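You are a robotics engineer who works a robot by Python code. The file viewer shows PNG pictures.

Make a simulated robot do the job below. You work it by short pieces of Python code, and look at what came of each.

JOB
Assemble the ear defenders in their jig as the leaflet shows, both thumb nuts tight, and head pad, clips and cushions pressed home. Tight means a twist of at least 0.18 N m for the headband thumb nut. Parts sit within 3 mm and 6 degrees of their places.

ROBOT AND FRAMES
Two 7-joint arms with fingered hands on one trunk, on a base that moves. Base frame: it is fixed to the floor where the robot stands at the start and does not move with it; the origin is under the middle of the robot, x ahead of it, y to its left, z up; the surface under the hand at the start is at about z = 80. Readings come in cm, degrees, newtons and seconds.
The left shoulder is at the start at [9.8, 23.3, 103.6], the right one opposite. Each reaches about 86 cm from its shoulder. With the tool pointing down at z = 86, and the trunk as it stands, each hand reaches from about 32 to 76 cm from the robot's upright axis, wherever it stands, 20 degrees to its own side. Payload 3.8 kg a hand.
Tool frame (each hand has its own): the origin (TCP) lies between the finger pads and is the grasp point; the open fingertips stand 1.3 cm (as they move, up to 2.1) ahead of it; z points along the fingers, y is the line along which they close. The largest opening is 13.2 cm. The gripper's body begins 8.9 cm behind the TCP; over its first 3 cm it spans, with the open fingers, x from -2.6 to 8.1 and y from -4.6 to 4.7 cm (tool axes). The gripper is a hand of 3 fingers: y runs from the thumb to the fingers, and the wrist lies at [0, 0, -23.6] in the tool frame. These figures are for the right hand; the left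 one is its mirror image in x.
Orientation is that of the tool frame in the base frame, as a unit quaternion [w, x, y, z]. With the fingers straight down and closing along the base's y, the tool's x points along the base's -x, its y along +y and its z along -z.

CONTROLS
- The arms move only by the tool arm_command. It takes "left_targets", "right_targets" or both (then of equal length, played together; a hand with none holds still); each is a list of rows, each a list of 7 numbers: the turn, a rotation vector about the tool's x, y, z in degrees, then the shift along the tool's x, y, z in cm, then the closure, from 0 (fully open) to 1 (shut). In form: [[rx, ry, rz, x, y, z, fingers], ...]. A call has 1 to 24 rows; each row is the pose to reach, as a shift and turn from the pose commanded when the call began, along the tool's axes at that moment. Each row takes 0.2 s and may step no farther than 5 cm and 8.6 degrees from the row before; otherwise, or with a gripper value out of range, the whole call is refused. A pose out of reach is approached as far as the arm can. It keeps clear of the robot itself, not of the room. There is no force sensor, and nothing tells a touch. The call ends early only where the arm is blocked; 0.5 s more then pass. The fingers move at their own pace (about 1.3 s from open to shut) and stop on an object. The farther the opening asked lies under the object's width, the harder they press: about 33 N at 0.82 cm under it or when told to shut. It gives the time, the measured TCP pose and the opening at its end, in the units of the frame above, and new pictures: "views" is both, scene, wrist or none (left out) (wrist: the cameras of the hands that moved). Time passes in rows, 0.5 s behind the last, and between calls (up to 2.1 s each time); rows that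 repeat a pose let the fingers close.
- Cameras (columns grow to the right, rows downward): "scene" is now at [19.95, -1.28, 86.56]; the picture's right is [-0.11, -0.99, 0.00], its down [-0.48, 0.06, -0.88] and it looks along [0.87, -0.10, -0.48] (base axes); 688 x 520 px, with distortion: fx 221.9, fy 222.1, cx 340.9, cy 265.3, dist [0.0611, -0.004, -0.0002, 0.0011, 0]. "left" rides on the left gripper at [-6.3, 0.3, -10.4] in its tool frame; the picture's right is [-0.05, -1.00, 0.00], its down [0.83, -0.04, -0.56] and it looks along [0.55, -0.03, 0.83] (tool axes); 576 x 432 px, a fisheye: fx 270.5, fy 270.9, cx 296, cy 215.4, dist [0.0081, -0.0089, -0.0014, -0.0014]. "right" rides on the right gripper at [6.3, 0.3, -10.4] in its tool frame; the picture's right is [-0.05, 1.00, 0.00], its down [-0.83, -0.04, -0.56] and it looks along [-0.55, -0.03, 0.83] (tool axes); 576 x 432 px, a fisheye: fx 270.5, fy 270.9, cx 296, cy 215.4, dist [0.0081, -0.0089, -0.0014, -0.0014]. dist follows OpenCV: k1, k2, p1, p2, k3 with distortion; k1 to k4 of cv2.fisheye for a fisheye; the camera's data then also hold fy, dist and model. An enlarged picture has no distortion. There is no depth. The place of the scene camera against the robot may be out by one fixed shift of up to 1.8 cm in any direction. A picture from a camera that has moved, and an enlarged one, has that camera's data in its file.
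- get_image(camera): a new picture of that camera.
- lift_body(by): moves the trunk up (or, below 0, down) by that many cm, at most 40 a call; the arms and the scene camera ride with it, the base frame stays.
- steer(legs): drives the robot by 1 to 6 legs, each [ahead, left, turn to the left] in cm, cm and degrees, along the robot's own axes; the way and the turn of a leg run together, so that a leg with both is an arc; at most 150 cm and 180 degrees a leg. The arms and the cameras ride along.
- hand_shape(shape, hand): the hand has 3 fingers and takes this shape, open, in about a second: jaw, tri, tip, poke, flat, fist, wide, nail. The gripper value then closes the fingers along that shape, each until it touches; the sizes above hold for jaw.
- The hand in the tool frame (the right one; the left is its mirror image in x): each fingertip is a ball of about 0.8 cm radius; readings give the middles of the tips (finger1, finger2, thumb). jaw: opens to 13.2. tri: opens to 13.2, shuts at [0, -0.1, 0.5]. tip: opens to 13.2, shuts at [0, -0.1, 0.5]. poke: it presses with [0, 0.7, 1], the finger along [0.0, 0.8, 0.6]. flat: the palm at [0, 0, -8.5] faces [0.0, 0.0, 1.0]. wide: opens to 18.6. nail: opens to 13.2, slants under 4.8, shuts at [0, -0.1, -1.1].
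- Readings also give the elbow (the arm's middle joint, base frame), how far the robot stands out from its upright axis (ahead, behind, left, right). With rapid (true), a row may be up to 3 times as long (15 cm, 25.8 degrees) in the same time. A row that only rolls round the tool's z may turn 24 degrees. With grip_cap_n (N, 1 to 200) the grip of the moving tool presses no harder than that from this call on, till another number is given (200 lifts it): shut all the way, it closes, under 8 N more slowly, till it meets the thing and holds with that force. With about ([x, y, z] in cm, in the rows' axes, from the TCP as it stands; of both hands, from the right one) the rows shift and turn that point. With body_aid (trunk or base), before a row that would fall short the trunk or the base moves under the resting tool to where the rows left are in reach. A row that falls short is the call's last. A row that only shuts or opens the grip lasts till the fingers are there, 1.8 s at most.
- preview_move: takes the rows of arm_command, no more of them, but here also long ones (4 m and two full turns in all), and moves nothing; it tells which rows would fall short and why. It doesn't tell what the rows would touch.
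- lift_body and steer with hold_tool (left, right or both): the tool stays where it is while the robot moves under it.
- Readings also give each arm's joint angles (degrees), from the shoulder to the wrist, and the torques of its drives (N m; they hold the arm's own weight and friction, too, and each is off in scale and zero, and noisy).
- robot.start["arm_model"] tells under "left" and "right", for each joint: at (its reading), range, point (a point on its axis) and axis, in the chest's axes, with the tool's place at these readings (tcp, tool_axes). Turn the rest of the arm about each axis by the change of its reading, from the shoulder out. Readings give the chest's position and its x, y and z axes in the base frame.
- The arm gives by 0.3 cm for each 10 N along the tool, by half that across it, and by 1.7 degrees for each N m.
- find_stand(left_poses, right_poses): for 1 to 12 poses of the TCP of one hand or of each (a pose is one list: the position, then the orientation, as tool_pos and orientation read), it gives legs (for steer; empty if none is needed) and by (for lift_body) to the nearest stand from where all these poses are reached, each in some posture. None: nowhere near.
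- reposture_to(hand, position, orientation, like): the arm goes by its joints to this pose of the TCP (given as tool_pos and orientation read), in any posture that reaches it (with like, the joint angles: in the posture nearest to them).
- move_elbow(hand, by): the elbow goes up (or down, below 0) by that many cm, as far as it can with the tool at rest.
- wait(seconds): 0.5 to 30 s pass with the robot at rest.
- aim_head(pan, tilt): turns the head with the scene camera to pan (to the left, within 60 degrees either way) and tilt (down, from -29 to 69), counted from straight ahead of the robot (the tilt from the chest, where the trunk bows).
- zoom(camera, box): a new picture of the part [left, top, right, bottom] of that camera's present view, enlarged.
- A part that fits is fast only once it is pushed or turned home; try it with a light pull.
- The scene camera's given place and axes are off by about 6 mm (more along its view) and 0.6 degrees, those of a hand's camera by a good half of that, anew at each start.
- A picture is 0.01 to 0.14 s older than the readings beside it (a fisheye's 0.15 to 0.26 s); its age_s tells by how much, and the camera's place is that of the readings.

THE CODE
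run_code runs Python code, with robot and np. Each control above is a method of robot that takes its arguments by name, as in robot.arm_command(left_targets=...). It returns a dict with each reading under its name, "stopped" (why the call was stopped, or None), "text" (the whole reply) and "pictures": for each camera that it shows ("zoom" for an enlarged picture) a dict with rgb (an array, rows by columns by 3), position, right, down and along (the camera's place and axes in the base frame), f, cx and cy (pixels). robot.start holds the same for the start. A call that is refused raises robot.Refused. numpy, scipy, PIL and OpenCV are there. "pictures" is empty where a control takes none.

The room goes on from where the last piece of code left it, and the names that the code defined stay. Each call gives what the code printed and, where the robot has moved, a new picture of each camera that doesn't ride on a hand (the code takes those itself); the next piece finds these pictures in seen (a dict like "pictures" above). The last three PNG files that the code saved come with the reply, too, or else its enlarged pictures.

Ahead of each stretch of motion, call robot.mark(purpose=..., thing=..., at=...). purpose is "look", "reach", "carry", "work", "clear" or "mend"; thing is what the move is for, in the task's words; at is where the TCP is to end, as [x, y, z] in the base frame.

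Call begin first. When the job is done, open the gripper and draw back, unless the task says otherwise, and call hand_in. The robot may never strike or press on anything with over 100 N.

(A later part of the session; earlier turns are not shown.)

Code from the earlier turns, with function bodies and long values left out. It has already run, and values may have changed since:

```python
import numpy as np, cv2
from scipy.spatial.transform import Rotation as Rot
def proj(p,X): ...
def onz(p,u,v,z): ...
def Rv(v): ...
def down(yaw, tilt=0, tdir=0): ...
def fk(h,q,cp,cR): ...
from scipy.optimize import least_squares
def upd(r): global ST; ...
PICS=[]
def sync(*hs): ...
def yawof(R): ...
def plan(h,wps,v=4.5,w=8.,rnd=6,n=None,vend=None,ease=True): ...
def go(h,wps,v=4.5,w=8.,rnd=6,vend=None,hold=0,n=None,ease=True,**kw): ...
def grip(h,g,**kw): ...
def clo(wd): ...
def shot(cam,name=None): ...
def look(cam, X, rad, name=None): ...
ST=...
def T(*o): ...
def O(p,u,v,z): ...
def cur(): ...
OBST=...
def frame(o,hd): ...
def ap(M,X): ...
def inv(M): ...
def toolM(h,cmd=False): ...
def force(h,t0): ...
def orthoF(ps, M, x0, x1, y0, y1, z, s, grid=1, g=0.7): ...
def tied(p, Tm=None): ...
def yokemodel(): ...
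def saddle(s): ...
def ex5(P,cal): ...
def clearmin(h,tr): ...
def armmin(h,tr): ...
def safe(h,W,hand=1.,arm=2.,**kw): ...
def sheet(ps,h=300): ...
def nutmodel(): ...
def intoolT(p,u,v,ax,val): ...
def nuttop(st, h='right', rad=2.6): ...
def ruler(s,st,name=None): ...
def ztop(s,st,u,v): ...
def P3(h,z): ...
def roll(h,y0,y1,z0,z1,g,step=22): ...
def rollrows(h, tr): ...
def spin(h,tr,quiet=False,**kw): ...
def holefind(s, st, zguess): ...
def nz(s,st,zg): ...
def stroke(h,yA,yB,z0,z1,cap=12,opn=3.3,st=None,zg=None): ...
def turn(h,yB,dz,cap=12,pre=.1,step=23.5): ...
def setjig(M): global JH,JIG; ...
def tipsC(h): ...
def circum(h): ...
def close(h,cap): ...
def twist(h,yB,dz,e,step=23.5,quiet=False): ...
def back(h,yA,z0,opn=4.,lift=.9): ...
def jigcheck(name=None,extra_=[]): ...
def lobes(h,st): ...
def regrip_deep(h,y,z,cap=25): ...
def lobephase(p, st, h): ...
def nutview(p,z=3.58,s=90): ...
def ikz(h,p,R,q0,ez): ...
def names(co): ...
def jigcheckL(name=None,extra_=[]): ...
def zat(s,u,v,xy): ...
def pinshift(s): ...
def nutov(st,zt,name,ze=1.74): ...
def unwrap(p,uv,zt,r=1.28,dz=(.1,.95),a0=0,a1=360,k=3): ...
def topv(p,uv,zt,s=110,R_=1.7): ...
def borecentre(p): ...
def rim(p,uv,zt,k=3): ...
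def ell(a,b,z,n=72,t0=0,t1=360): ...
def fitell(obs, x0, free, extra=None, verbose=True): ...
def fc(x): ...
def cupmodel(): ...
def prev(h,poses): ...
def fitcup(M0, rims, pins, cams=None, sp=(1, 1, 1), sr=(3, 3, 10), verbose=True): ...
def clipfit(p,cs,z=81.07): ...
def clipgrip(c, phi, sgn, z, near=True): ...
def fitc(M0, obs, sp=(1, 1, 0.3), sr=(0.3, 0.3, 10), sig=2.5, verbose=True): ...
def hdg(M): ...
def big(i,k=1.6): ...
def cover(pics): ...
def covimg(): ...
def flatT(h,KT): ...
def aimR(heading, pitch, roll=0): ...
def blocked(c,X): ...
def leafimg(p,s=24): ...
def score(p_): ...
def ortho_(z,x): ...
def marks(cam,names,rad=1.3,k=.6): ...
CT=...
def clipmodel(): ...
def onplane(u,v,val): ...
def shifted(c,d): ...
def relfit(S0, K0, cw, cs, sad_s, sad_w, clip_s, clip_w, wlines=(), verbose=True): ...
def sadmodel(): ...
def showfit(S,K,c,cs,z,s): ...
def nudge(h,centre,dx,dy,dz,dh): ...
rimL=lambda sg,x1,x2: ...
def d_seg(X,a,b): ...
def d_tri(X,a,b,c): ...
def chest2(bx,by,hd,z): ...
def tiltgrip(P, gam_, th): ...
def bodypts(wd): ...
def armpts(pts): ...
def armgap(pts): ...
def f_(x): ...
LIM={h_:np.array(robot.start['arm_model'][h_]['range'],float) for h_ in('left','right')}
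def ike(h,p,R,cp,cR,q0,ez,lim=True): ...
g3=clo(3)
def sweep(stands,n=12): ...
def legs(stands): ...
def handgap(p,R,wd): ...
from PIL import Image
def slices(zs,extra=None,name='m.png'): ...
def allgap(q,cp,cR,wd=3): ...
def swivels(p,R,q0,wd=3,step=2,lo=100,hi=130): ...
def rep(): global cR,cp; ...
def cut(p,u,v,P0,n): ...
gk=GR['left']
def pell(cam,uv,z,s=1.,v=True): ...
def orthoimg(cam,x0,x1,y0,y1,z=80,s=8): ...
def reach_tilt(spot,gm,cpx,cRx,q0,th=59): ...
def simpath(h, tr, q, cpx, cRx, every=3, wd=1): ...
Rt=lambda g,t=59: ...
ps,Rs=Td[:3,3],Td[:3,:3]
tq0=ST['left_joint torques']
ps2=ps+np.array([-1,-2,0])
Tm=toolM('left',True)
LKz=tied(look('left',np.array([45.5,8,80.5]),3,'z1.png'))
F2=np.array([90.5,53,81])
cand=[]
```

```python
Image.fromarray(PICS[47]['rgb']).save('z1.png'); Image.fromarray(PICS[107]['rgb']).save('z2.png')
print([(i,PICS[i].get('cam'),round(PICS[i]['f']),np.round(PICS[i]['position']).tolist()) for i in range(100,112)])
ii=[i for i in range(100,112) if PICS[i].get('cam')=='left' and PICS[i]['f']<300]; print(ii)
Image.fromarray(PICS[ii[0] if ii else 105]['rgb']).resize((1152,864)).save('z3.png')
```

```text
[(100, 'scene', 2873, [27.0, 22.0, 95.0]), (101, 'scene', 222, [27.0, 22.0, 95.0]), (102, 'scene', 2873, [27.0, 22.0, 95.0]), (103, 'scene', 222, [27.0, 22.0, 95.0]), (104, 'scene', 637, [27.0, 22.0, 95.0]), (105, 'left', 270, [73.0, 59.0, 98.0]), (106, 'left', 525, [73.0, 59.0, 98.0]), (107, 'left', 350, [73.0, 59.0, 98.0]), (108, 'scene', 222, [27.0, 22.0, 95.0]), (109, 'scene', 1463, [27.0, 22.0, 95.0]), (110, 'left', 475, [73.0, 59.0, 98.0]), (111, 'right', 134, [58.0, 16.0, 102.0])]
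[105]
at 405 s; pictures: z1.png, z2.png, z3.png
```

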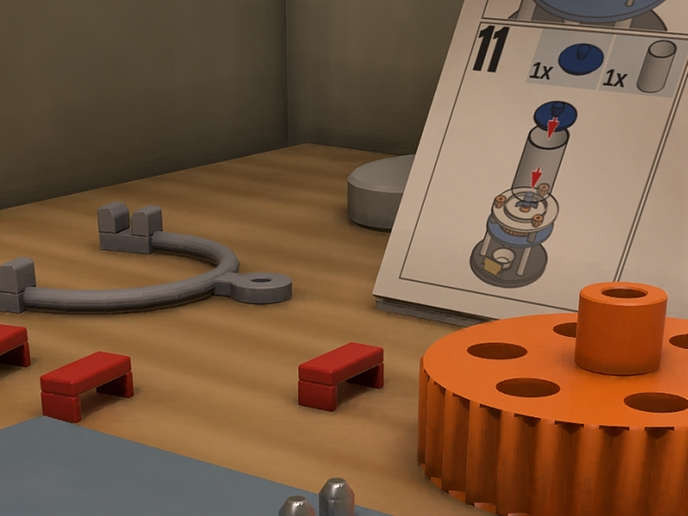

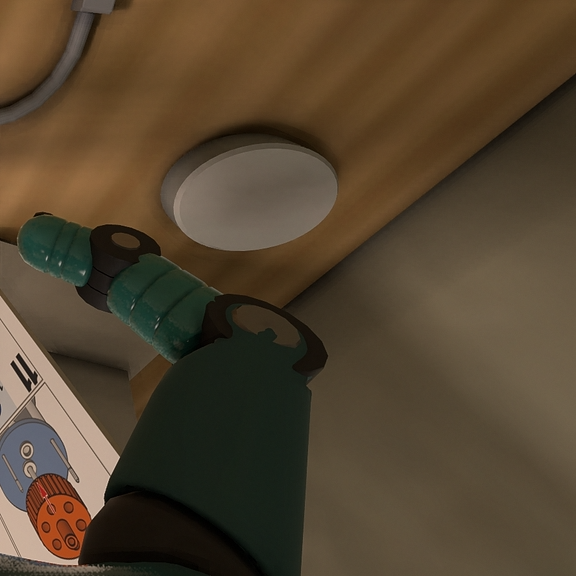

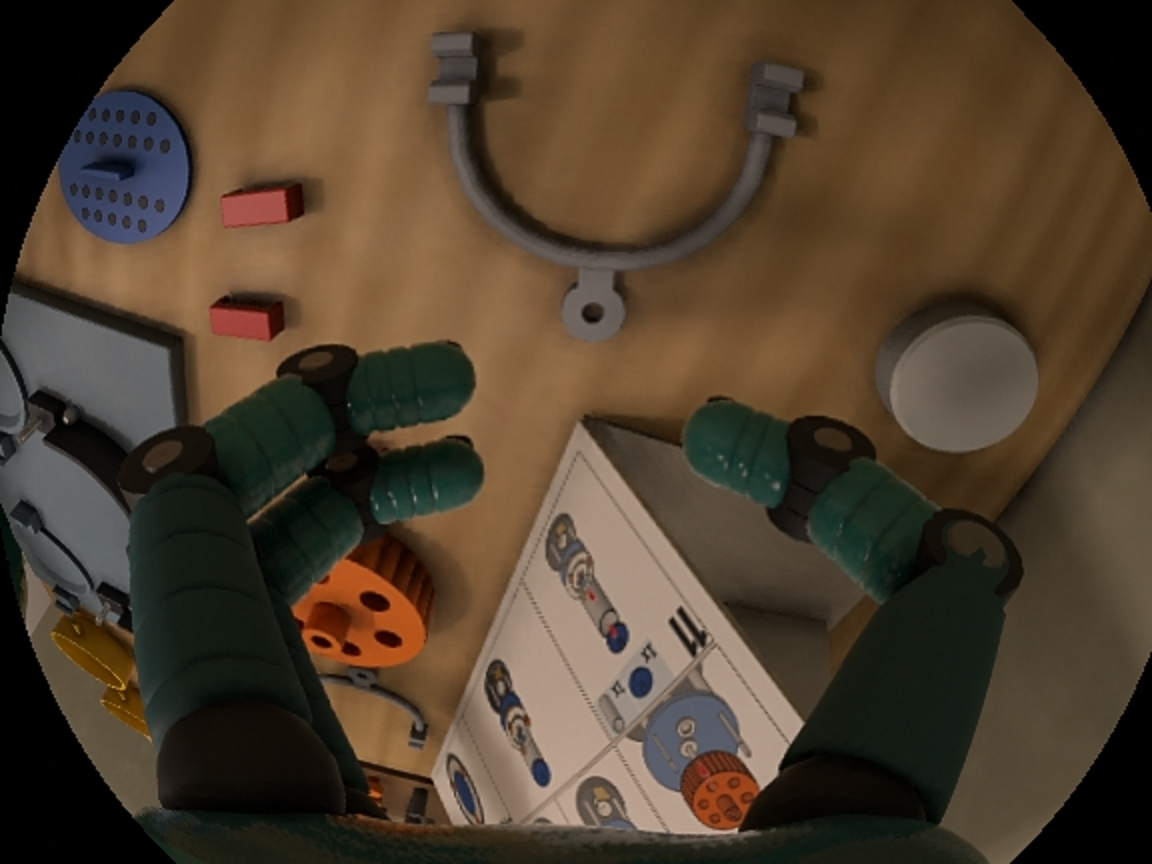

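```python
e=pell(PICS[107],[(174,205),(185,178),(215,155),(260,144),(305,148),(332,168),(338,192),(322,222),(285,243),(240,251),(200,243),(180,226)],81.3)
F2=np.array([e[0],e[1],81.]); 
def allgap2(h,q,cp,cR,wd=3,thr=7):
    P,R,pts=fk(h,q,cp,cR); X,rad=armpts(pts); H=P+(bodypts(wd)*([1,1,1] if h=='left' else [-1,1,1]))@R.T
    g={k:round(float(min((f(X)-rad).min(),f(H).min())),1) for k,f in OBST.items()}
    return {k:v for k,v in g.items() if v<thr}
def best(h,p,R,st,wd=3,seeds=None):
    cpx,cRx=chest2(*st); out=None
    sg=1 if h=='left' else -1
    for q0_ in seeds or ([100,95,-60,100,-65*sg,100*sg,0],):
        for ez in(112,120,126):
            for j7 in(-90,90):
                q0_=np.array(q0_,float); q0_[6]=j7
                q,e,pts=ike(h,p,R,cpx,cRx,q0_,ez)
                if e<.05:
                    m=np.minimum(q-LIM[h][:,0],LIM[h][:,1]-q); g=allgap2(h,q,cpx,cRx,wd); sc=min(m.min()/2,min(list(g.values())+[7]))
                    if out is None or sc>out[0]: out=(round(float(sc),1),q.round(0).tolist(),pts[3].round(0).tolist(),g)
    return out
print(LIM['right'])
for st in [(14,28,-25,112),(12,26,-20,112),(12,30,-15,112),(11,24,-20,112),(12,34,-5,112)]:
    for yaw in(e[5],e[5]+180):
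        for tl in(0,10):
            print(st,round(yaw),tl,best('left',np.array([F2[0],F2[1],81.4]),down(yaw,tl,e[5]) if tl else down(yaw),st,8))
```

```text
(90.83, 53.36, 81.3, 4.44, 3.13, -1.8)
[[ -66.  170.]
 [ -23.  147.]
 [-147.  147.]
 [   2.  144.]
 [-164.  164.]
 [-115.  115.]
 [-172.  172.]]
(14, 28, -25, 112) -2 0 (1.8, [99.0, 63.0, -116.0, 28.0, -46.0, 73.0, -88.0], [62.0, 53.0, 112.0], {'back': 2.4, 'Lleaf': 1.8})
(14, 28, -25, 112) -2 10 (2.5, [86.0, 78.0, -79.0, 56.0, -81.0, 65.0, -69.0], [59.0, 61.0, 112.0], {'back': 4.0, 'lwall': 6.7, 'Lleaf': 2.5})
(14, 28, -25, 112) 178 0 (1.8, [99.0, 63.0, -116.0, 28.0, -46.0, 73.0, 92.0], [62.0, 53.0, 112.0], {'back': 5.9, 'Lleaf': 1.8})
(14, 28, -25, 112) 178 10 (2.5, [86.0, 78.0, -79.0, 56.0, -81.0, 65.0, 111.0], [59.0, 61.0, 112.0], {'lwall': 6.7, 'Lleaf': 2.5})
(12, 26, -20, 112) -2 0 None
(12, 26, -20, 112) -2 10 (2.5, [100.0, 61.0, -110.0, 31.0, -54.0, 62.0, -86.0], [58.0, 54.0, 112.0], {'back': 4.0, 'Lleaf': 2.5})
(12, 26, -20, 112) 178 0 None
(12, 26, -20, 112) 178 10 (2.5, [100.0, 61.0, -110.0, 31.0, -54.0, 62.0, 94.0], [58.0, 54.0, 112.0], {'Lleaf': 2.5})
(12, 30, -15, 112) -2 0 None
(12, 30, -15, 112) -2 10 None
(12, 30, -15, 112) 178 0 None
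(12, 30, -15, 112) 178 10 None
(11, 24, -20, 112) -2 0 None
(11, 24, -20, 112) -2 10 None
(11, 24, -20, 112) 178 0 None
(11, 24, -20, 112) 178 10 None
(12, 34, -5, 112) -2 0 None
(12, 34, -5, 112) -2 10 None
(12, 34, -5, 112) 178 0 None
(12, 34, -5, 112) 178 10 None
at 405 s; pictures: none, as the robot has not moved
```

```python
pF=np.array([F2[0],F2[1],81.4])
def foamR(yaw,pitch,roll,hd):
    # fingers lean pitch toward heading hd, and roll toward heading hd-90
    return Rv(np.array([np.cos(np.radians(hd)),np.sin(np.radians(hd)),0])*-roll)@down(yaw,pitch,hd)
print(foamR(178,10,3,-2)[:,2])
for st in [(11.5,28,-35,112),(12.2,34,-35,112),(12.2,34,-28,112),(11.5,28,-42,112)]:
    for tl,rl in((10,0),(10,3)):
        print(st,tl,rl,best('left',pF,foamR(178,tl,rl,-2),st,8))
Lc=np.array([39.1,46,85.5]); Rc=np.array([37,29.1,85.5])
for st in [(6.3,13,15,112),(6.5,12,12,112)]:
    print(st)
    for nm_,h,p,R,wd in [('Lcup L',"left",Lc,down(173.4),8),('Lcup L',"left",Lc,down(-6.6),8),('Lcup R','right',Lc,down(173.4),7),('Lcup R','right',Lc,down(-6.6),7),('Rcup R','right',Rc,down(173.4),7),('Rcup R','right',Rc,down(-6.6),7),
        ('clip','right',np.array([45.5,8,81.4]),down(170),4),('Ro','right',np.array([36.3,23,84]),down(100),4),('dampA','right',np.array([28,-38.5,81.4]),down(171),7),('dampA','right',np.array([28,-38.5,81.4]),down(-9),7),('foam1','right',np.array([79.7,-24.1,81.4]),down(192.6,10,12.6),8),('grille2','right',np.array([33,-50,81.4]),down(158),3),('cush2','right',np.array([52.5,-37.5,81.4]),down(90),10),('cush1','left',np.array([45.5,-3,81.4]),down(170),10),('grille1','left',np.array([55,55.3,81.4]),down(170),3)]:
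        print('   ',nm_,round(yawof(R)),best(h,p,R,st,wd))
```

```text
[ 0.17174365 -0.05756969 -0.98345811]
(11.5, 28, -35, 112) 10 0 (2.5, [69.0, 88.0, -65.0, 55.0, -79.0, 65.0, 107.0], [58.0, 60.0, 112.0], {'Lleaf': 2.5})
(11.5, 28, -35, 112) 10 3 (2.7, [68.0, 88.0, -65.0, 54.0, -75.0, 64.0, 104.0], [58.0, 60.0, 112.0], {'Lleaf': 2.7})
(12.2, 34, -35, 112) 10 0 (2.5, [73.0, 86.0, -66.0, 62.0, -84.0, 66.0, 118.0], [60.0, 64.0, 112.0], {'lwall': 3.5, 'Lleaf': 2.5})
(12.2, 34, -35, 112) 10 3 (2.7, [72.0, 87.0, -66.0, 61.0, -80.0, 64.0, 115.0], [60.0, 65.0, 112.0], {'lwall': 3.1, 'Lleaf': 2.7})
(12.2, 34, -28, 112) 10 0 (2.5, [89.0, 75.0, -82.0, 53.0, -81.0, 65.0, 115.0], [59.0, 63.0, 112.0], {'lwall': 4.8, 'Lleaf': 2.5})
(12.2, 34, -28, 112) 10 3 (2.7, [88.0, 76.0, -82.0, 53.0, -77.0, 64.0, 112.0], [59.0, 64.0, 112.0], {'lwall': 4.3, 'Lleaf': 2.7})
(11.5, 28, -42, 112) 10 0 (2.5, [35.0, 94.0, -33.0, 60.0, -80.0, 65.0, 108.0], [59.0, 60.0, 112.0], {'Lleaf': 2.5})
(11.5, 28, -42, 112) 10 3 (2.7, [34.0, 94.0, -32.0, 58.0, -76.0, 64.0, 105.0], [58.0, 60.0, 112.0], {'Lleaf': 2.7})
(6.3, 13, 15, 112)
    Lcup L 173 (7.0, [112.0, 81.0, -99.0, 126.0, -88.0, 68.0, 136.0], [20.0, 66.0, 120.0], {})
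    Lcup L -7 (7.0, [112.0, 81.0, -99.0, 126.0, -88.0, 68.0, -44.0], [20.0, 66.0, 120.0], {})
    Lcup R 173 (3.5, [117.0, -4.0, -79.0, 55.0, 92.0, -84.0, -165.0], [40.0, 16.0, 112.0], {})
    Lcup R -7 (7.0, [117.0, -4.0, -79.0, 55.0, 92.0, -84.0, 15.0], [40.0, 16.0, 112.0], {})
    Rcup R 173 (7.0, [109.0, 25.0, -80.0, 108.0, 87.0, -85.0, -142.0], [50.0, 2.0, 112.0], {})
    Rcup R -7 (7.0, [109.0, 25.0, -80.0, 108.0, 87.0, -85.0, 38.0], [50.0, 2.0, 112.0], {})
    clip 170 (7.0, [95.0, 64.0, -83.0, 129.0, 80.0, -77.0, -158.0], [49.0, -21.0, 112.0], {})
    Ro 100 (7.0, [107.0, 33.0, -83.0, 121.0, 84.0, -82.0, -64.0], [51.0, -3.0, 112.0], {})
    dampA 171 None
    dampA -9 None
    foam1 -167 (0.7, [91.0, 72.0, -89.0, 45.0, -70.0, 64.0, -97.0], [47.0, -25.0, 112.0], {'back': 4.5, 'Rleaf': 0.7, 'tube': 4.6})
    grille2 158 (3.9, [82.0, 139.0, -122.0, 100.0, 123.0, -42.0, 83.0], [16.0, -37.0, 126.0], {})
    cush2 90 (-0.3, [116.0, 119.0, -128.0, 98.0, 103.0, -59.0, -171.0], [27.0, -39.0, 120.0], {'Rleaf': -0.3, 'strut1': 0.7})
    cush1 170 (6.8, [119.0, -8.0, -88.0, 62.0, -83.0, 76.0, 158.0], [37.0, 25.0, 112.0], {})
    grille1 170 (7.0, [96.0, 63.0, -81.0, 78.0, -87.0, 76.0, 101.0], [27.0, 63.0, 112.0], {})
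(6.5, 12, 12, 112)
    Lcup L 173 (7.0, [110.0, 87.0, -98.0, 128.0, -89.0, 68.0, 135.0], [20.0, 66.0, 120.0], {})
    Lcup L -7 (7.0, [110.0, 87.0, -98.0, 128.0, -89.0, 68.0, -45.0], [20.0, 66.0, 120.0], {})
    Lcup R 173 (0.6, [119.0, -12.0, -79.0, 45.0, 93.0, -84.0, -171.0], [38.0, 16.0, 112.0], {})
    Lcup R -7 (5.7, [119.0, -12.0, -79.0, 45.0, 93.0, -84.0, 9.0], [38.0, 16.0, 112.0], {})
    Rcup R 173 (7.0, [110.0, 20.0, -80.0, 103.0, 87.0, -85.0, -145.0], [49.0, 2.0, 112.0], {})
    Rcup R -7 (7.0, [110.0, 20.0, -80.0, 103.0, 87.0, -85.0, 35.0], [48.0, 2.0, 112.0], {})
    clip 170 (7.0, [118.0, 57.0, -108.0, 126.0, 86.0, -60.0, -156.0], [49.0, -18.0, 120.0], {})
    Ro 100 (7.0, [108.0, 29.0, -83.0, 116.0, 85.0, -82.0, -67.0], [50.0, -3.0, 112.0], {})
    dampA 171 None
    dampA -9 None
    foam1 -167 (0.7, [96.0, 66.0, -94.0, 42.0, -67.0, 64.0, -97.0], [47.0, -25.0, 112.0], {'back': 4.5, 'Rleaf': 0.7, 'tube': 4.6})
    grille2 158 (5.0, [80.0, 137.0, -117.0, 103.0, 120.0, -42.0, 88.0], [15.0, -39.0, 126.0], {})
    cush2 90 (-0.3, [125.0, 114.0, -134.0, 98.0, 102.0, -59.0, -168.0], [27.0, -40.0, 120.0], {'Rleaf': -0.3, 'strut1': 0.7})
    cush1 170 (7.0, [136.0, -5.0, -111.0, 69.0, -54.0, 57.0, 155.0], [36.0, 21.0, 120.0], {})
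    grille1 170 (7.0, [92.0, 69.0, -79.0, 81.0, -87.0, 76.0, 101.0], [27.0, 63.0, 112.0], {})
at 405 s; pictures: none, as the robot has not moved
```

```python
import time
def best(h,p,R,st,wd=3,ezs=(104,112,120,127),thr=7):
    cpx,cRx=chest2(*st) if len(st)==4 else st; out=None; sg=1 if h=='left' else -1
    L=LIM[h].copy(); L[5]=[5,115] if h=='left' else [-115,-5]; L[6]=[-400,400]
    for q0_ in([100,60,-80,100,-80*sg,80*sg,0],[80,130,-100,100,-100*sg,60*sg,0]):
        q=np.array(q0_,float)
        for ez in ezs:
            def f(x):
                P,Rq,pts=fk(h,x,cpx,cRx); return np.r_[P-p,np.degrees(Rot.from_matrix(R.T@Rq).as_rotvec())*.3,(pts[3][2]-ez)*.02]
            r_=least_squares(f,np.clip(q,L[:,0]+.1,L[:,1]-.1),bounds=(L[:,0],L[:,1]),max_nfev=40)
            if np.linalg.norm(r_.fun[:6])<.05:
                q=r_.x.copy(); q[6]=(q[6]+180)%360-180
                m=np.minimum(q-LIM[h][:,0],LIM[h][:,1]-q); g=allgap2(h,q,cpx,cRx,wd,thr); sc=min(m.min()/2,min(list(g.values())+[7]))
                if out is None or sc>out[0]: out=(round(float(sc),1),q.round(0).tolist(),fk(h,q,cpx,cRx)[2][3].round(0).tolist(),g)
    return out
def foamR(yaw,pitch,roll,hd): return Rv(np.array([np.cos(np.radians(hd)),np.sin(np.radians(hd)),0])*-roll)@down(yaw,pitch,hd)
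TK=[('Lcup L',"left",Lc,down(-6.6),8),('Lcup R','right',Lc,down(-6.6),7),('dampA','right',np.array([28,-38.5,81.4]),down(-9),7),('foam1','right',np.array([79.7,-24.1,81.4]),foamR(12.6,10,3,12.6),8),('grille2','right',np.array([33,-50,81.4]),down(-22),3),('cush2','right',np.array([52.5,-37.5,81.4]),down(0),12)]
t0=time.time()
for st in [(6.3,13,15,112),(7,14,8,112),(8,16,5,112),(5,16,10,112)]:
    print(st)
    for nm_,h,p,R,wd in TK: print('   ',nm_,best(h,p,R,st,wd))
    if time.time()-t0>50: break
print(time.time()-t0)
```

```text
(6.3, 13, 15, 112)
    Lcup L (7.0, [112.0, 81.0, -99.0, 126.0, -88.0, 68.0, -44.0], [20.0, 66.0, 120.0], {})
    Lcup R (7.0, [117.0, -4.0, -79.0, 55.0, 92.0, -84.0, 15.0], [40.0, 16.0, 112.0], {})
    dampA (0.0, [66.0, 147.0, -115.0, 129.0, 106.0, -27.0, -87.0], [14.0, -34.0, 131.0], {'rods': 5.7})
    foam1 (0.1, [69.0, 63.0, -26.0, 48.0, 63.0, -83.0, -95.0], [46.0, -25.0, 104.0], {'Rleaf': 1.8, 'tube': 0.1, 'rods': 5.0})
    grille2 (4.8, [75.0, 137.0, -119.0, 100.0, 130.0, -39.0, -101.0], [17.0, -37.0, 127.0], {})
    cush2 (4.0, [116.0, 119.0, -128.0, 98.0, 103.0, -59.0, -81.0], [27.0, -39.0, 120.0], {'Rleaf': 4.0})
(7, 14, 8, 112)
    Lcup L (5.1, [108.0, 91.0, -98.0, 134.0, -91.0, 69.0, -39.0], [22.0, 68.0, 120.0], {'lwall': 5.4})
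    Lcup R (5.5, [120.0, -12.0, -79.0, 49.0, 93.0, -84.0, 10.0], [38.0, 16.0, 112.0], {})
    dampA (1.2, [82.0, 145.0, -115.0, 128.0, 96.0, -42.0, -80.0], [8.0, -36.0, 127.0], {'rods': 5.7})
    foam1 (0.1, [80.0, 52.0, -28.0, 36.0, 57.0, -83.0, -101.0], [46.0, -22.0, 105.0], {'Rleaf': 1.8, 'tube': 0.1, 'rods': 6.0})
    grille2 (7.0, [61.0, 130.0, -102.0, 100.0, 132.0, -39.0, -100.0], [17.0, -38.0, 127.0], {})
    cush2 (4.1, [10.0, 102.0, -11.0, 92.0, 101.0, -67.0, -79.0], [25.0, -40.0, 116.0], {'Rleaf': 4.1})
(8, 16, 5, 112)
    Lcup L (2.9, [144.0, 86.0, -141.0, 138.0, -91.0, 53.0, -33.0], [26.0, 66.0, 127.0], {'lwall': 6.5})
    Lcup R (6.0, [119.0, -11.0, -78.0, 56.0, 92.0, -84.0, 13.0], [40.0, 16.0, 112.0], {})
    dampA (2.9, [80.0, 141.0, -112.0, 125.0, 99.0, -42.0, -84.0], [8.0, -35.0, 127.0], {'rods': 5.7})
    foam1 (0.1, [83.0, 48.0, -27.0, 30.0, 54.0, -82.0, -106.0], [46.0, -20.0, 105.0], {'Rleaf': 1.8, 'tube': 0.1, 'rods': 6.3})
    grille2 (7.0, [54.0, 127.0, -95.0, 96.0, 136.0, -40.0, -104.0], [17.0, -36.0, 127.0], {})
    cush2 (4.1, [20.0, 98.0, -16.0, 90.0, 97.0, -72.0, -81.0], [24.0, -39.0, 114.0], {'Rleaf': 4.1})
(5, 16, 10, 112)
    Lcup L (7.0, [137.0, 76.0, -131.0, 128.0, -84.0, 52.0, -39.0], [24.0, 65.0, 127.0], {})
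    Lcup R (7.0, [117.0, -4.0, -79.0, 58.0, 92.0, -84.0, 13.0], [39.0, 16.0, 112.0], {})
    dampA (1.8, [81.0, 143.0, -115.0, 123.0, 101.0, -41.0, -85.0], [8.0, -34.0, 127.0], {'rods': 5.7})
    foam1 None
    grille2 (7.0, [56.0, 127.0, -101.0, 93.0, 142.0, -39.0, -108.0], [18.0, -35.0, 127.0], {})
    cush2 (4.1, [6.0, 97.0, -3.0, 85.0, 98.0, -72.0, -83.0], [24.0, -38.0, 114.0], {'Rleaf': 4.1})
36.642178773880005
at 405 s; pictures: none, as the robot has not moved
```

```python
SF=(11.5,28,-35); b0=np.array(ST['robot x, y, heading']); cp,cR=cur()
def tohere(P,st): return ap(frame([b0[0],b0[1],0],b0[2])@inv(frame([st[0],st[1],0],st[2])),np.array(P,float))
pt=tohere([68,47,106],SF); print(pt)
g8=clo(8.2)
for yw in(178-31,-2-31):
    Rm=down(yw); mid=Rot.from_matrix(Rs)*Rot.from_rotvec((Rot.from_matrix(Rs.T@Rm).as_rotvec())*.45)
    W=[(np.array([52,-2,100.]),mid.as_matrix(),g3),(pt,Rm,g8)]
    tr=plan('left',W,v=4.5); print(yw,len(tr)); q=simpath('left',tr,np.array(ST['left_joint angles']),cp,cR,every=2,wd=5); prev('left',tr[:24])
```

```text
[ 64.52567591 -20.81347252 106.        ]
147 14
[46.  7. 89.] [   7.  119. -119.  115.   41.   89.   38.] elb [ 59.   7. 124.] err 0.0 {}
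[49.  4. 94.] [   6.  138. -108.  123.   36.   80.   43.] elb [ 54.   2. 133.] err 0.0 {}
[51.  0. 98.] [-18. 147. -90. 123.  43.  89.  33.] elb [ 54.  -6. 133.] err 1.2 {}
[ 54.  -4. 101.] [ 78. 147. -90. 113. -28.  82. 123.] elb [ 48.  17. 129.] err 3.4 {}
[ 57. -10. 102.] [120. 147. -90. 122. -54.  96. 150.] elb [ 50.  20. 118.] err 0.7 {}
[ 61. -15. 104.] [121. 135. -86. 118. -61.  97. 148.] elb [ 55.  16. 120.] err 0.0 {}
[ 64. -19. 106.] [121. 122. -84. 111. -68. 101. 143.] elb [ 58.   9. 122.] err 0.0 {}
[ 65. -21. 106.] [121. 119. -83. 109. -70. 102. 141.] elb [ 59.   8. 122.] err 0.0 {}
left hand would fall short: row 5, 6, 7, 8, 9, 10, 11, 12, 13, 14 (row 5: joint 2 at its end (1 is at the shoulder); short by 2.6 cm and 7.0 degrees; another posture of the arm reaches the last pose; with body_aid the robot looks for a place from which the rows are in reach)
left fingertips at the last pose, as now bent (base frame): [[62.5, -21.5, 105.7], [64.4, -22.9, 105.7], [65.6, -19.0, 105.8]]
-33 15
[47.  7. 90.] [   6.  117. -121.  117.   46.   92.   43.] elb [ 59.   7. 124.] err 0.0 {}
[48.  4. 93.] [   2.  132. -117.  129.   49.   86.   60.] elb [ 56.   3. 131.] err 0.0 {}
[50.  1. 97.] [ -16.  147. -105.  138.   57.   89.   75.] elb [ 54.  -5. 134.] err 0.0 {}
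[ 53.  -3. 100.] [-47. 147. -90. 141.  67. 111.  77.] elb [ 57. -10. 127.] err 2.7 {}
[ 56.  -8. 102.] [-37. 147. -90. 141.  72. 108.  93.] elb [ 56.  -9. 129.] err 6.1 {}
[ 59. -13. 103.] [ 24. 147. -81. 112.  34.  64. 172.] elb [ 50.   3. 137.] err 7.8 {'tube': 4.1}
[ 62. -17. 105.] [ 60. 146. -47. 121. 131. -68. 116.] elb [ 48.  12. 134.] err 0.0 {}
[ 65. -21. 106.] [ 44. 136. -29. 106. 131. -80. 128.] elb [ 53.   6. 133.] err 0.0 {}
left hand would fall short: row 6, 7, 8, 9, 10, 11, 12, 13, 14, 15 (row 6: joint 2 at its end (1 is at the shoulder); short by 2.2 cm and 6.0 degrees; another posture of the arm reaches the last pose; with body_aid the robot looks for a place from which the rows are in reach)
left fingertips at the last pose, as now bent (base frame): [[66.5, -19.8, 105.7], [64.5, -18.4, 105.7], [63.4, -22.4, 105.8]]
at 405 s; pictures: scene
```

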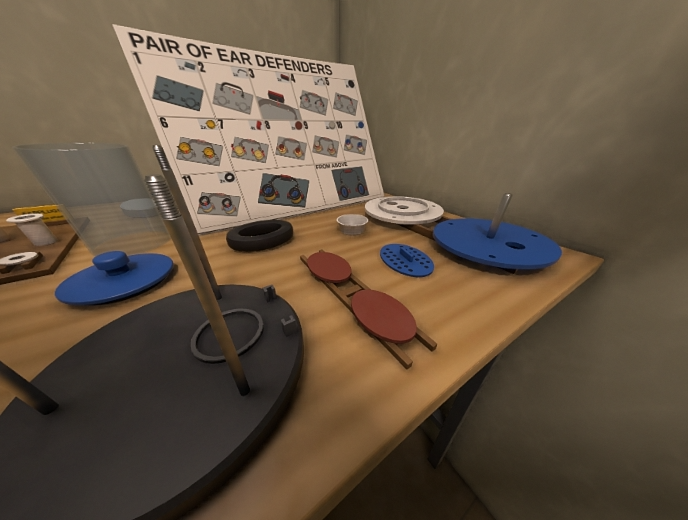

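```python
q0=np.array(ST['left_joint angles'])
for qi,ez in (([121,119,-83,109,-70,102,141],120),([100,119,-70,109,-70,102,141],125),([70,119,-50,109,-70,102,141],129),([40,119,-30,109,-70,102,141],133)):
    q,e,pts=ike('left',pt,down(147),cp,cR,np.array(qi,float),ez)
    A=[allgap(q0+(q-q0)*t,cp,cR,2.2) for t in np.linspace(0,1,11)]
    print(ez,q.round(0),round(e,2),pts[3].round(0),{k:min(a[2].get(k,99) for a in A) for k in OBST if min(a[2].get(k,99) for a in A)<8}); print('    ',[a[0].round(0).tolist() for a in A[1:10]])
```

```text
120 [ 156.  119. -114.  109.  -75.  107.  143.] 0.0 [ 60.   7. 120.] {'Lleaf': 7.3, 'tube': 4.4, 'spacers': 4.3}
     [[44.0, 3.0, 90.0], [43.0, -1.0, 92.0], [42.0, -3.0, 94.0], [43.0, -4.0, 95.0], [44.0, -5.0, 95.0], [47.0, -6.0, 95.0], [51.0, -9.0, 95.0], [55.0, -13.0, 96.0], [60.0, -17.0, 100.0]]
125 [ 87. 121. -55. 109. -65.  97. 139.] 0.0 [ 58.   8. 125.] {'Lleaf': 6.8, 'tube': 4.9, 'spacers': 4.2}
     [[45.0, 3.0, 89.0], [44.0, -1.0, 91.0], [43.0, -3.0, 93.0], [43.0, -4.0, 94.0], [44.0, -5.0, 94.0], [47.0, -7.0, 94.0], [51.0, -10.0, 94.0], [55.0, -13.0, 96.0], [60.0, -17.0, 100.0]]
129 [ 59. 127. -35. 107. -58.  88. 134.] 0.0 [ 56.   8. 129.] {'Lleaf': 6.1, 'tube': 5.2, 'spacers': 5.0}
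     [[45.0, 4.0, 89.0], [44.0, 0.0, 90.0], [44.0, -2.0, 92.0], [44.0, -4.0, 92.0], [46.0, -5.0, 93.0], [48.0, -7.0, 93.0], [52.0, -10.0, 94.0], [56.0, -13.0, 96.0], [60.0, -17.0, 100.0]]
133 [ 45. 135. -29. 106. -50.  80. 128.] 0.0 [ 53.   6. 133.] {'Lleaf': 5.9, 'tube': 4.3, 'spacers': 6.8}
     [[45.0, 4.0, 89.0], [45.0, 1.0, 90.0], [45.0, -1.0, 91.0], [46.0, -3.0, 92.0], [47.0, -5.0, 92.0], [50.0, -7.0, 93.0], [53.0, -9.0, 94.0], [57.0, -13.0, 96.0], [61.0, -17.0, 100.0]]
at 405 s; pictures: none, as the robot has not moved
```

```python
def repo(h,p,R,like):
    qq=Rot.from_matrix(R).as_quat(); r=upd(robot.reposture_to(hand=h,position=[float(v) for v in p],orientation=[float(qq[3]),*map(float,qq[:3])],like=[float(v) for v in like])); sync(h)
    print(r['stopped'],ST[h+'_tool_pos'],ST[h+'_joint angles'],ST[h+'_elbow'])
robot.mark(purpose='reach',thing='foam',at=[90.8,53.4,81.4])
repo('left',pt,down(147),[87,121,-55,109,-65,97,139])
stands=[(8.0,10,-52),SF]; sweep(stands); print(legs(stands))
```

```text
None [64.55, -20.79, 106.02] [82.5, 121.2, -50.7, 108.4, -64.2, 95.8, 138.4] [57.76, 7.88, 125.57]
{('left', 'lwall'): (1.6, [12.0, 28.0, -35.0]), ('right', 'rwall'): (4.7, [6.0, -8.0, -66.0]), ('head', 'rods'): (4.6, [6.0, -8.0, -66.0])}
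[[-14.594877786466903, 10.746011090251004, 14.0], [-9.887801632141727, 15.52285648016279, 17.0]]
at 409 s; pictures: scene
```

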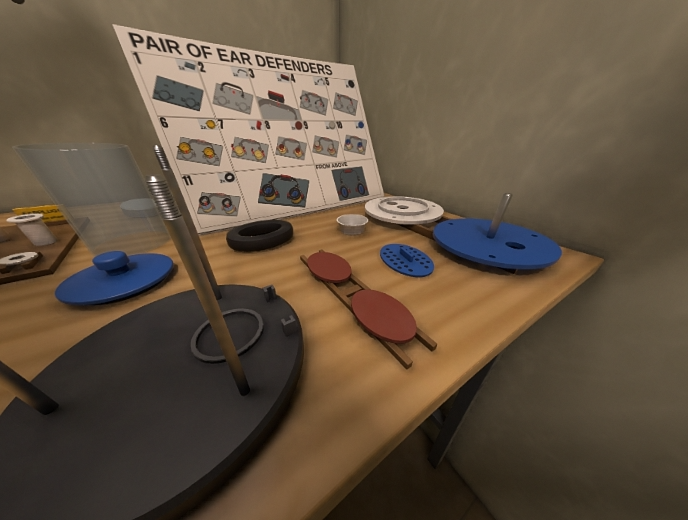

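```python
SF=(11.0,24,-38); stands=[(7.8,8,-53),SF]; sweep(stands); b_=best('left',pF,foamR(178,10,2,-2),SF+(112,),8); print(b_)
assert b_ and b_[0]>2
r=upd(robot.steer(legs=legs(stands))); sync('left','right'); rep(); print(ST['robot x, y, heading'],ST['right_tool_pos'],ST['right_elbow'])
l=shot('left'); Image.fromarray(l['rgb']).resize((1152,864)).save('l.png')
```

```text
{('left', 'lwall'): (7.3, [11.0, 24.0, -38.0]), ('right', 'rwall'): (4.7, [6.0, -8.0, -66.0]), ('head', 'rods'): (4.6, [6.0, -8.0, -66.0])}
(2.7, [53.0, 91.0, -50.0, 50.0, -74.0, 65.0, 98.0], [58.0, 57.0, 111.0], {'Lleaf': 2.7})
None [68.32, 39.93, 106.02] q [ 82. 121. -51. 108. -64.  96. 139.] elbow [48.32, 61.77, 125.47] chest [13.02, 22.18, 112.3] {'lwall': 7.4}
[11.09, 23.53, -38.0] [29.62, -18.09, 105.39] [5.31, -31.25, 116.54]
at 412 s; pictures: scene, l.png
```

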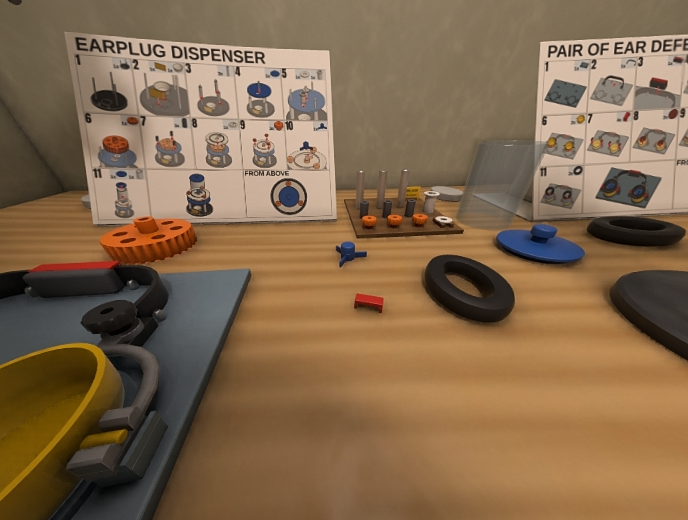

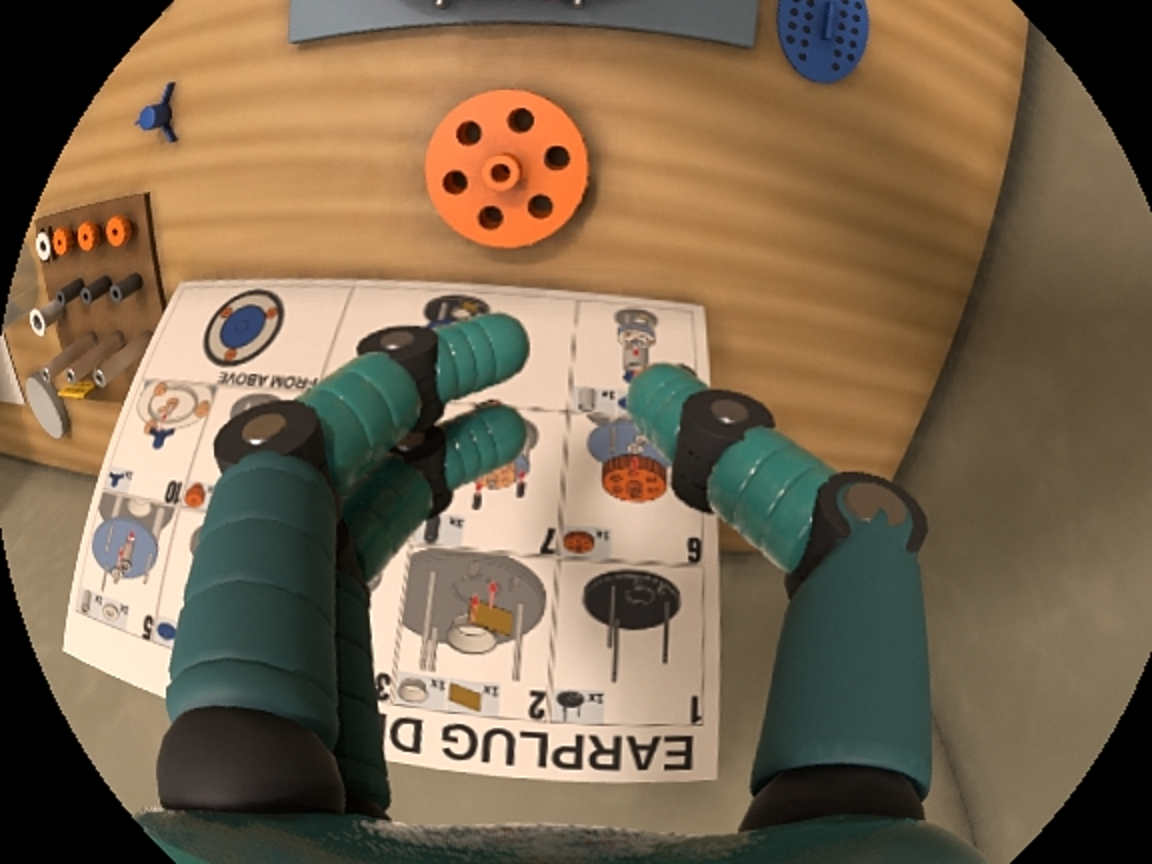

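```python
LM=tied(l); SM=shot('scene'); SMro=look('scene',np.array([36.3,23,83]),4,'z1.png'); SMk=look('scene',np.array([45.5,8,80.5]),3); SMcu=look('scene',np.array([45,-3,81]),7)
print('bottom left',onz(LM,706/2,307/2,80.4).round(1),OBST['Lleaf'](onz(LM,706/2,307/2,80.4)[None]))
try:
    X=T(O(LM,716/2,780/2,106),O(SM,65,32,106)); print(X)
except Exception as ex: print(ex)
def tri(obs):
    A=np.zeros((3,3)); b=np.zeros(3); L=[]
    for p,u,v in obs:
        a=np.array(p['position']); d=onz(p,u,v,a[2]-10)-a; d/=np.linalg.norm(d); M=np.eye(3)-np.outer(d,d); A+=M; b+=M@a; L.append((M,a))
    X=np.linalg.solve(A,b); return X,[round(float(np.linalg.norm(M@(X-a))),2) for M,a in L]
X,e=tri([(LM,716/2,780/2),(SM,65,32)]); print(X.round(1),e,OBST['Lleaf'](X[None]))
print('lwall foot',[onz(LM,u/2,v/2,80).round(1) for u,v in[(1028,30),(985,260),(905,470)]],OBST['lwall'](np.array([onz(LM,u/2,v/2,80) for u,v in[(1028,30),(985,260),(905,470)]])))
GR1=tied(look('left',np.array([55,55.3,80.5]),6,'z2.png'))
```

```text
bottom left [76.1 48.1 80.4] [0.05288735]
'numpy.float64' object has no attribute 'get'
[ 90.1  45.7 107.1] [0.26, 0.26] [1.56467]
lwall foot [array([50.8, 74.3, 80. ]), array([71.1, 72. , 80. ]), array([92.3, 69.7, 80. ])] [0.96733336 0.54368771 0.07783103]
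at 412 s; pictures: z1.png, z2.png
```

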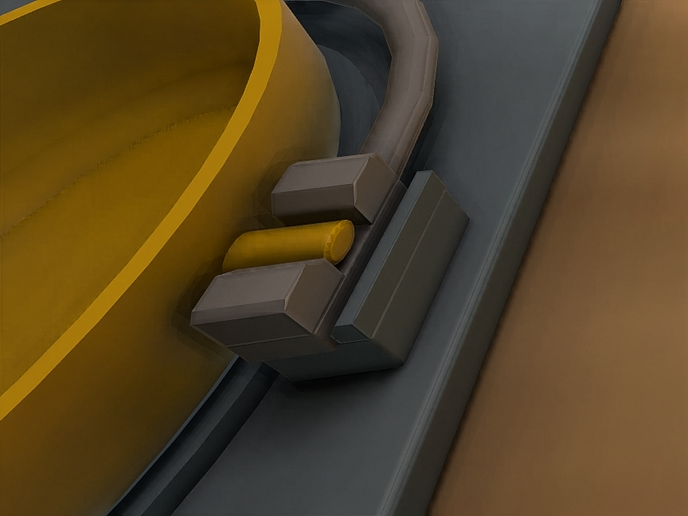

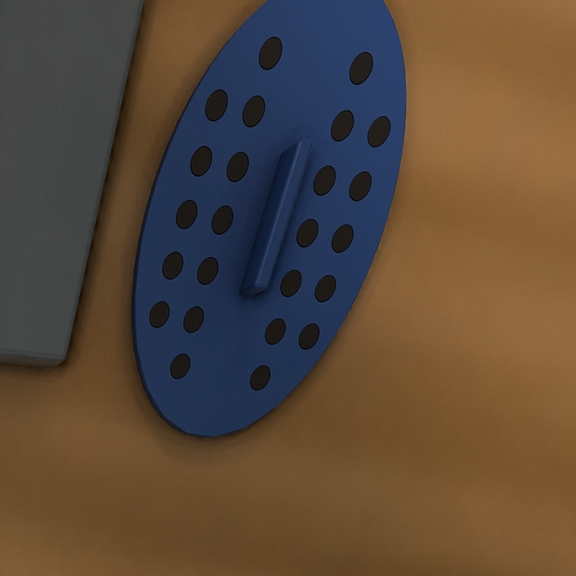

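```python
RF=foamR(178,10,2,-2); cp,cR=cur(); g8=clo(8.0)
W=[(np.array([76,54,103.]),foamR(177,5,1,-2),clo(5)),(np.array([86,57,95.]),RF,g8),(np.array([90.3,54.3,87.5]),RF,g8)]
tr=plan('left',W,v=4.); print(len(tr)); q=simpath('left',tr,np.array(ST['left_joint angles']),cp,cR,every=1,wd=8); prev('left',tr[:24]); print(bodypts(8)[:4])
```

```text
11
[ 69.  42. 106.] [ 82. 124. -54. 107. -64.  93. 134.] elb [ 48.  63. 126.] err 0.0 {}
[ 71.  45. 105.] [ 82. 127. -58. 104. -65.  90. 128.] elb [ 46.  63. 126.] err 0.0 {'lwall': 6.6}
[ 73.  49. 104.] [ 81. 128. -63.  99. -65.  87. 121.] elb [ 46.  63. 127.] err 0.0 {'lwall': 6.4}
[ 75.  52. 103.] [ 81. 128. -67.  94. -65.  84. 114.] elb [ 46.  63. 126.] err 0.0 {'lwall': 6.3}
[ 78.  54. 101.] [ 80. 126. -70.  87. -65.  80. 109.] elb [ 47.  63. 126.] err 0.0 {'lwall': 6.5}
[81. 55. 99.] [ 79. 122. -74.  81. -65.  76. 105.] elb [ 49.  62. 125.] err 0.0 {'lwall': 7.0, 'Lleaf': 4.6}
[84. 56. 97.] [ 78. 118. -76.  74. -64.  72. 101.] elb [ 51.  61. 123.] err 0.0 {'Lleaf': 2.3}
[86. 56. 94.] [ 77. 112. -78.  67. -63.  68.  99.] elb [ 53.  60. 122.] err 0.0 {'lwall': 6.8, 'Lleaf': 1.9}
[88. 56. 91.] [ 75. 107. -79.  62. -63.  66.  98.] elb [ 55.  59. 120.] err 0.0 {'Lleaf': 1.5}
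[90. 55. 89.] [ 75. 103. -79.  58. -63.  65.  97.] elb [ 56.  58. 118.] err 0.0 {'Lleaf': 2.1}
[90. 54. 88.] [ 74. 100. -80.  55. -62.  64.  96.] elb [ 57.  57. 117.] err 0.0 {'Lleaf': 2.5}
every row is in reach
left fingertips at the last pose, as now bent (base frame): [[89.1, 52.4, 86.9], [91.5, 52.3, 87.3], [90.4, 56.3, 87.0]]
[[-2.1   5.6   0.5 ]
 [-2.1   7.1  -1.3 ]
 [-2.1   6.76 -5.  ]
 [-1.26  4.8   1.3 ]]
at 412 s; pictures: scene
```

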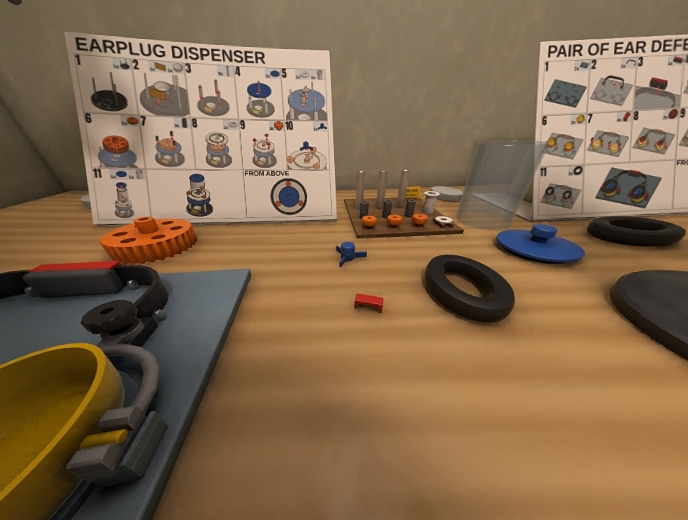

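```python
g8=clo(7.6)
W=[(np.array([76,55,103.]),foamR(177,5,1,-2),clo(5)),(np.array([86.5,59,94.5]),RF,g8),(np.array([90.4,54.6,87.]),RF,g8)]
go('left',W,v=4.,hold=2); rep()
l=shot('left'); Image.fromarray(l['rgb']).resize((1152,864)).save('l.png'); LN=tied(l); LNz=tied(look('left',np.array([90.8,53.4,81]),6,'z1.png'))
```

```text
left [90.35 54.68 87.01] yaw 178.4 z [ 0.169 -0.04  -0.985] w 7.48 | off [-0.05  0.08  0.01] [-0.03  0.21  0.21]
   q [72.1, 99.4, -77.8, 53.5, -62.1, 64.6, 95.4] tq [5.72, 12.7, 5.6, -2.9, -0.14, -0.24, -0.05] elb [57.33, 56.86, 116.65]
   t 414.7 base [11.09, 23.56, -38.0] chest [13.05, 22.18, 112.35] out [48.8, 28.0, 79.7, 53.8] stopped None
None [90.35, 54.68, 87.01] q [ 72.  99. -78.  54. -62.  65.  95.] elbow [57.33, 56.86, 116.65] chest [13.05, 22.18, 112.35] {'back': 8.6, 'lwall': 8.2, 'Lleaf': 3.0}
at 415 s; pictures: scene, l.png, z1.png
```

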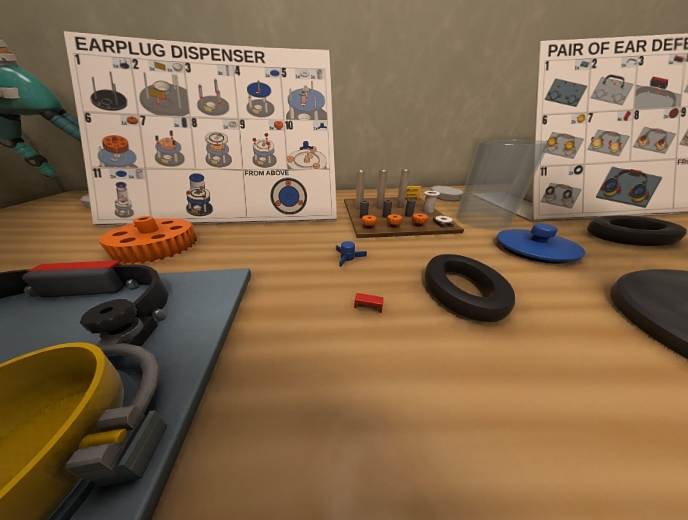

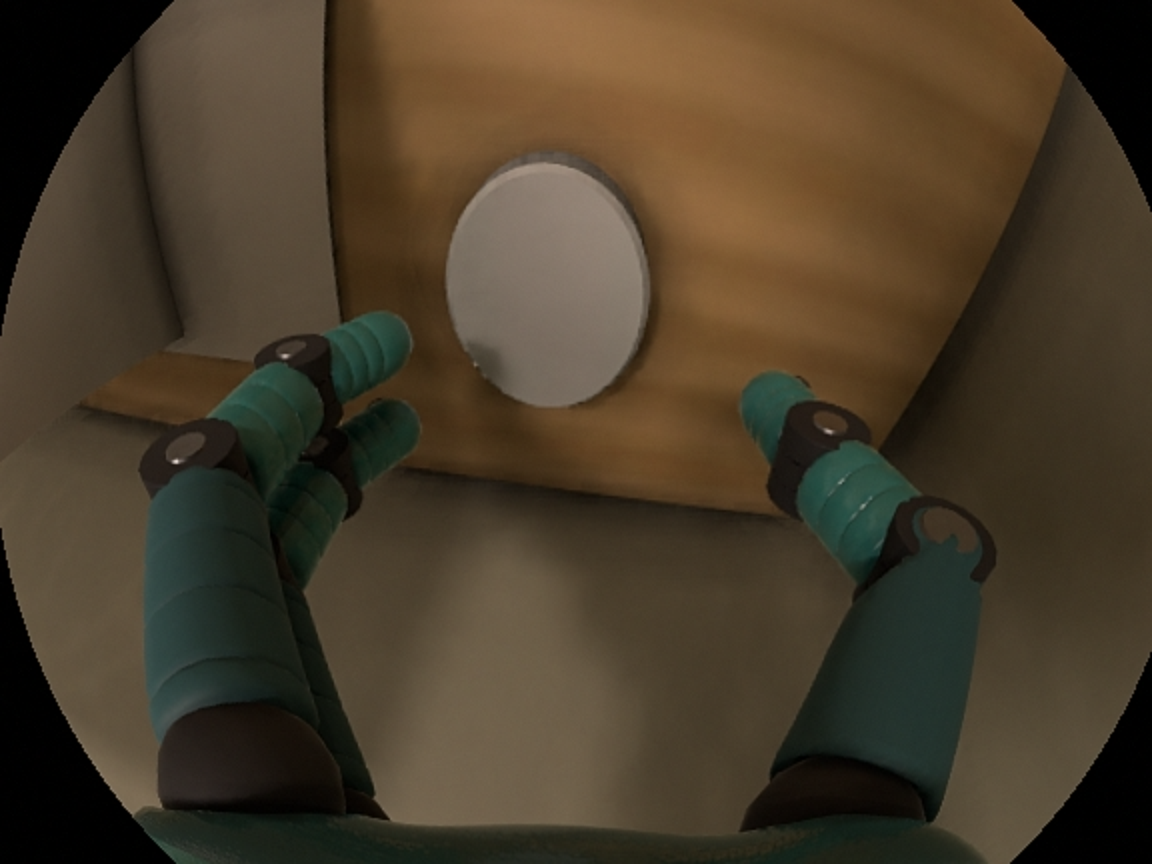

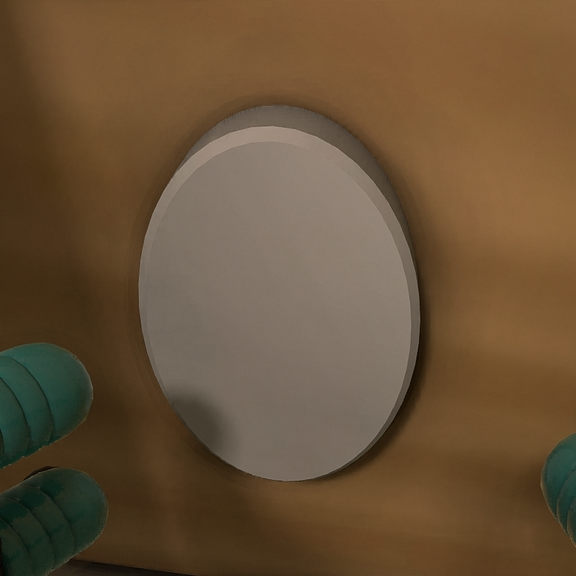

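```python
uvF=[(271,125),(225,134),(180,168),(150,222),(138,290),(146,355),(172,412),(215,455),(270,479),(320,474),(370,441),(403,385),(419,320),(412,255),(385,195),(335,147)]
for z in(81.0,81.3,81.6): e=pell(LNz,uvF,z)
print('bottom near end',[onz(LNz,273,104,z).round(2) for z in(79.8,80,80.2)],[onz(LNz,271,125,z).round(2) for z in(81,81.3,81.6)])
e=pell(LNz,uvF,81.3); RF=foamR(180+e[5],10,2,e[5])
for wd in(7.6,6.0):
    tp=np.array([[-1.2,wd/2+.8,.5],[1.2,wd/2+.8,.5],[0,-wd/2-.85,.4]])@RF.T; print(tp.round(2))
```

```text
(91.33, 53.22, 81.0, 4.51, 3.24, -3.7)
(91.16, 53.26, 81.3, 4.42, 3.17, -3.7)
(90.98, 53.3, 81.6, 4.33, 3.11, -3.7)
bottom near end [array([86.77, 53.21, 79.8 ]), array([86.72, 53.24, 80.  ]), array([86.67, 53.26, 80.2 ])] [array([86.82, 53.31, 81.  ]), array([86.74, 53.34, 81.3 ]), array([86.65, 53.38, 81.6 ])]
(91.16, 53.26, 81.3, 4.42, 3.17, -3.7)
[[-1.39 -4.54 -0.54]
 [ 0.97 -4.68 -0.12]
 [ 0.37  4.62 -0.56]]
[[-1.34 -3.74 -0.57]
 [ 1.02 -3.88 -0.15]
 [ 0.32  3.82 -0.53]]
at 415 s; pictures: none, as the robot has not moved
```

```python
RF=foamR(180-3.7,7,1.3,-3.7); pc=np.array([91.13,53.27,81.15])-RF@np.array([0,-.03,.45]); print(pc,handgap(pc,RF,7.6)); tq0=ST['left_joint torques']
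prev('left',[(pc+np.array([0,.2,2]),RF,g8),(pc,RF,g8)])
go('left',[(pc+np.array([0,.15,2.2]),RF,g8),(pc,RF,g8)],v=1.6,rnd=1.5,hold=1); force('left',tq0)
grip('left',clo(5.0),grip_cap_n=7); print(ST['left_fingertips'])
LOz=tied(look('left',np.array([91.1,53.3,81]),6,'z1.png'))
```

```text
[91.07399155 53.25372135 81.59721143] {'Lleaf': 2.9}
every row is in reach
left fingertips at the last pose, as now bent (base frame): [[89.6, 48.8, 81.0], [92.0, 48.6, 81.3], [91.4, 57.9, 81.1]]
left [90.99 53.43 81.62] yaw 176.4 z [ 0.123 -0.03  -0.992] w 7.49 | off [-0.08  0.18  0.02] [ 0.03 -0.15  0.07]
   q [71.7, 90.3, -81.7, 43.9, -59.6, 64.0, 90.7] tq [6.93, 12.76, 4.97, -2.68, 0.01, -0.19, -0.19] elb [59.32, 53.64, 113.15]
   t 416.1 base [11.09, 23.56, -38.0] chest [12.99, 22.2, 112.45] out [50.0, 28.0, 79.3, 53.8] stopped None
   push on the world ~ [-0. -1.  0.] N; dtq [ 1.21  0.06 -0.63  0.22  0.15  0.05 -0.14]
left [90.99 53.4  81.63] yaw 176.4 z [ 0.123 -0.03  -0.992] w 5.64 | off [-0.08  0.15  0.03] [ 0.03 -0.15  0.07]
   q [71.7, 90.4, -81.7, 44.0, -59.7, 64.0, 90.7] tq [7.47, 12.84, 4.8, -3.23, -0.04, -0.11, -0.13] elb [59.53, 53.89, 113.35]
   t 417.0 base [11.09, 23.56, -38.0] chest [12.99, 22.2, 112.45] out [49.9, 28.0, 79.0, 53.8] stopped None
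[[-1.2, 3.72, 0.45], [1.16, 3.58, 0.48], [0.02, -3.68, 0.43]]
at 417 s; pictures: scene, z1.png
```

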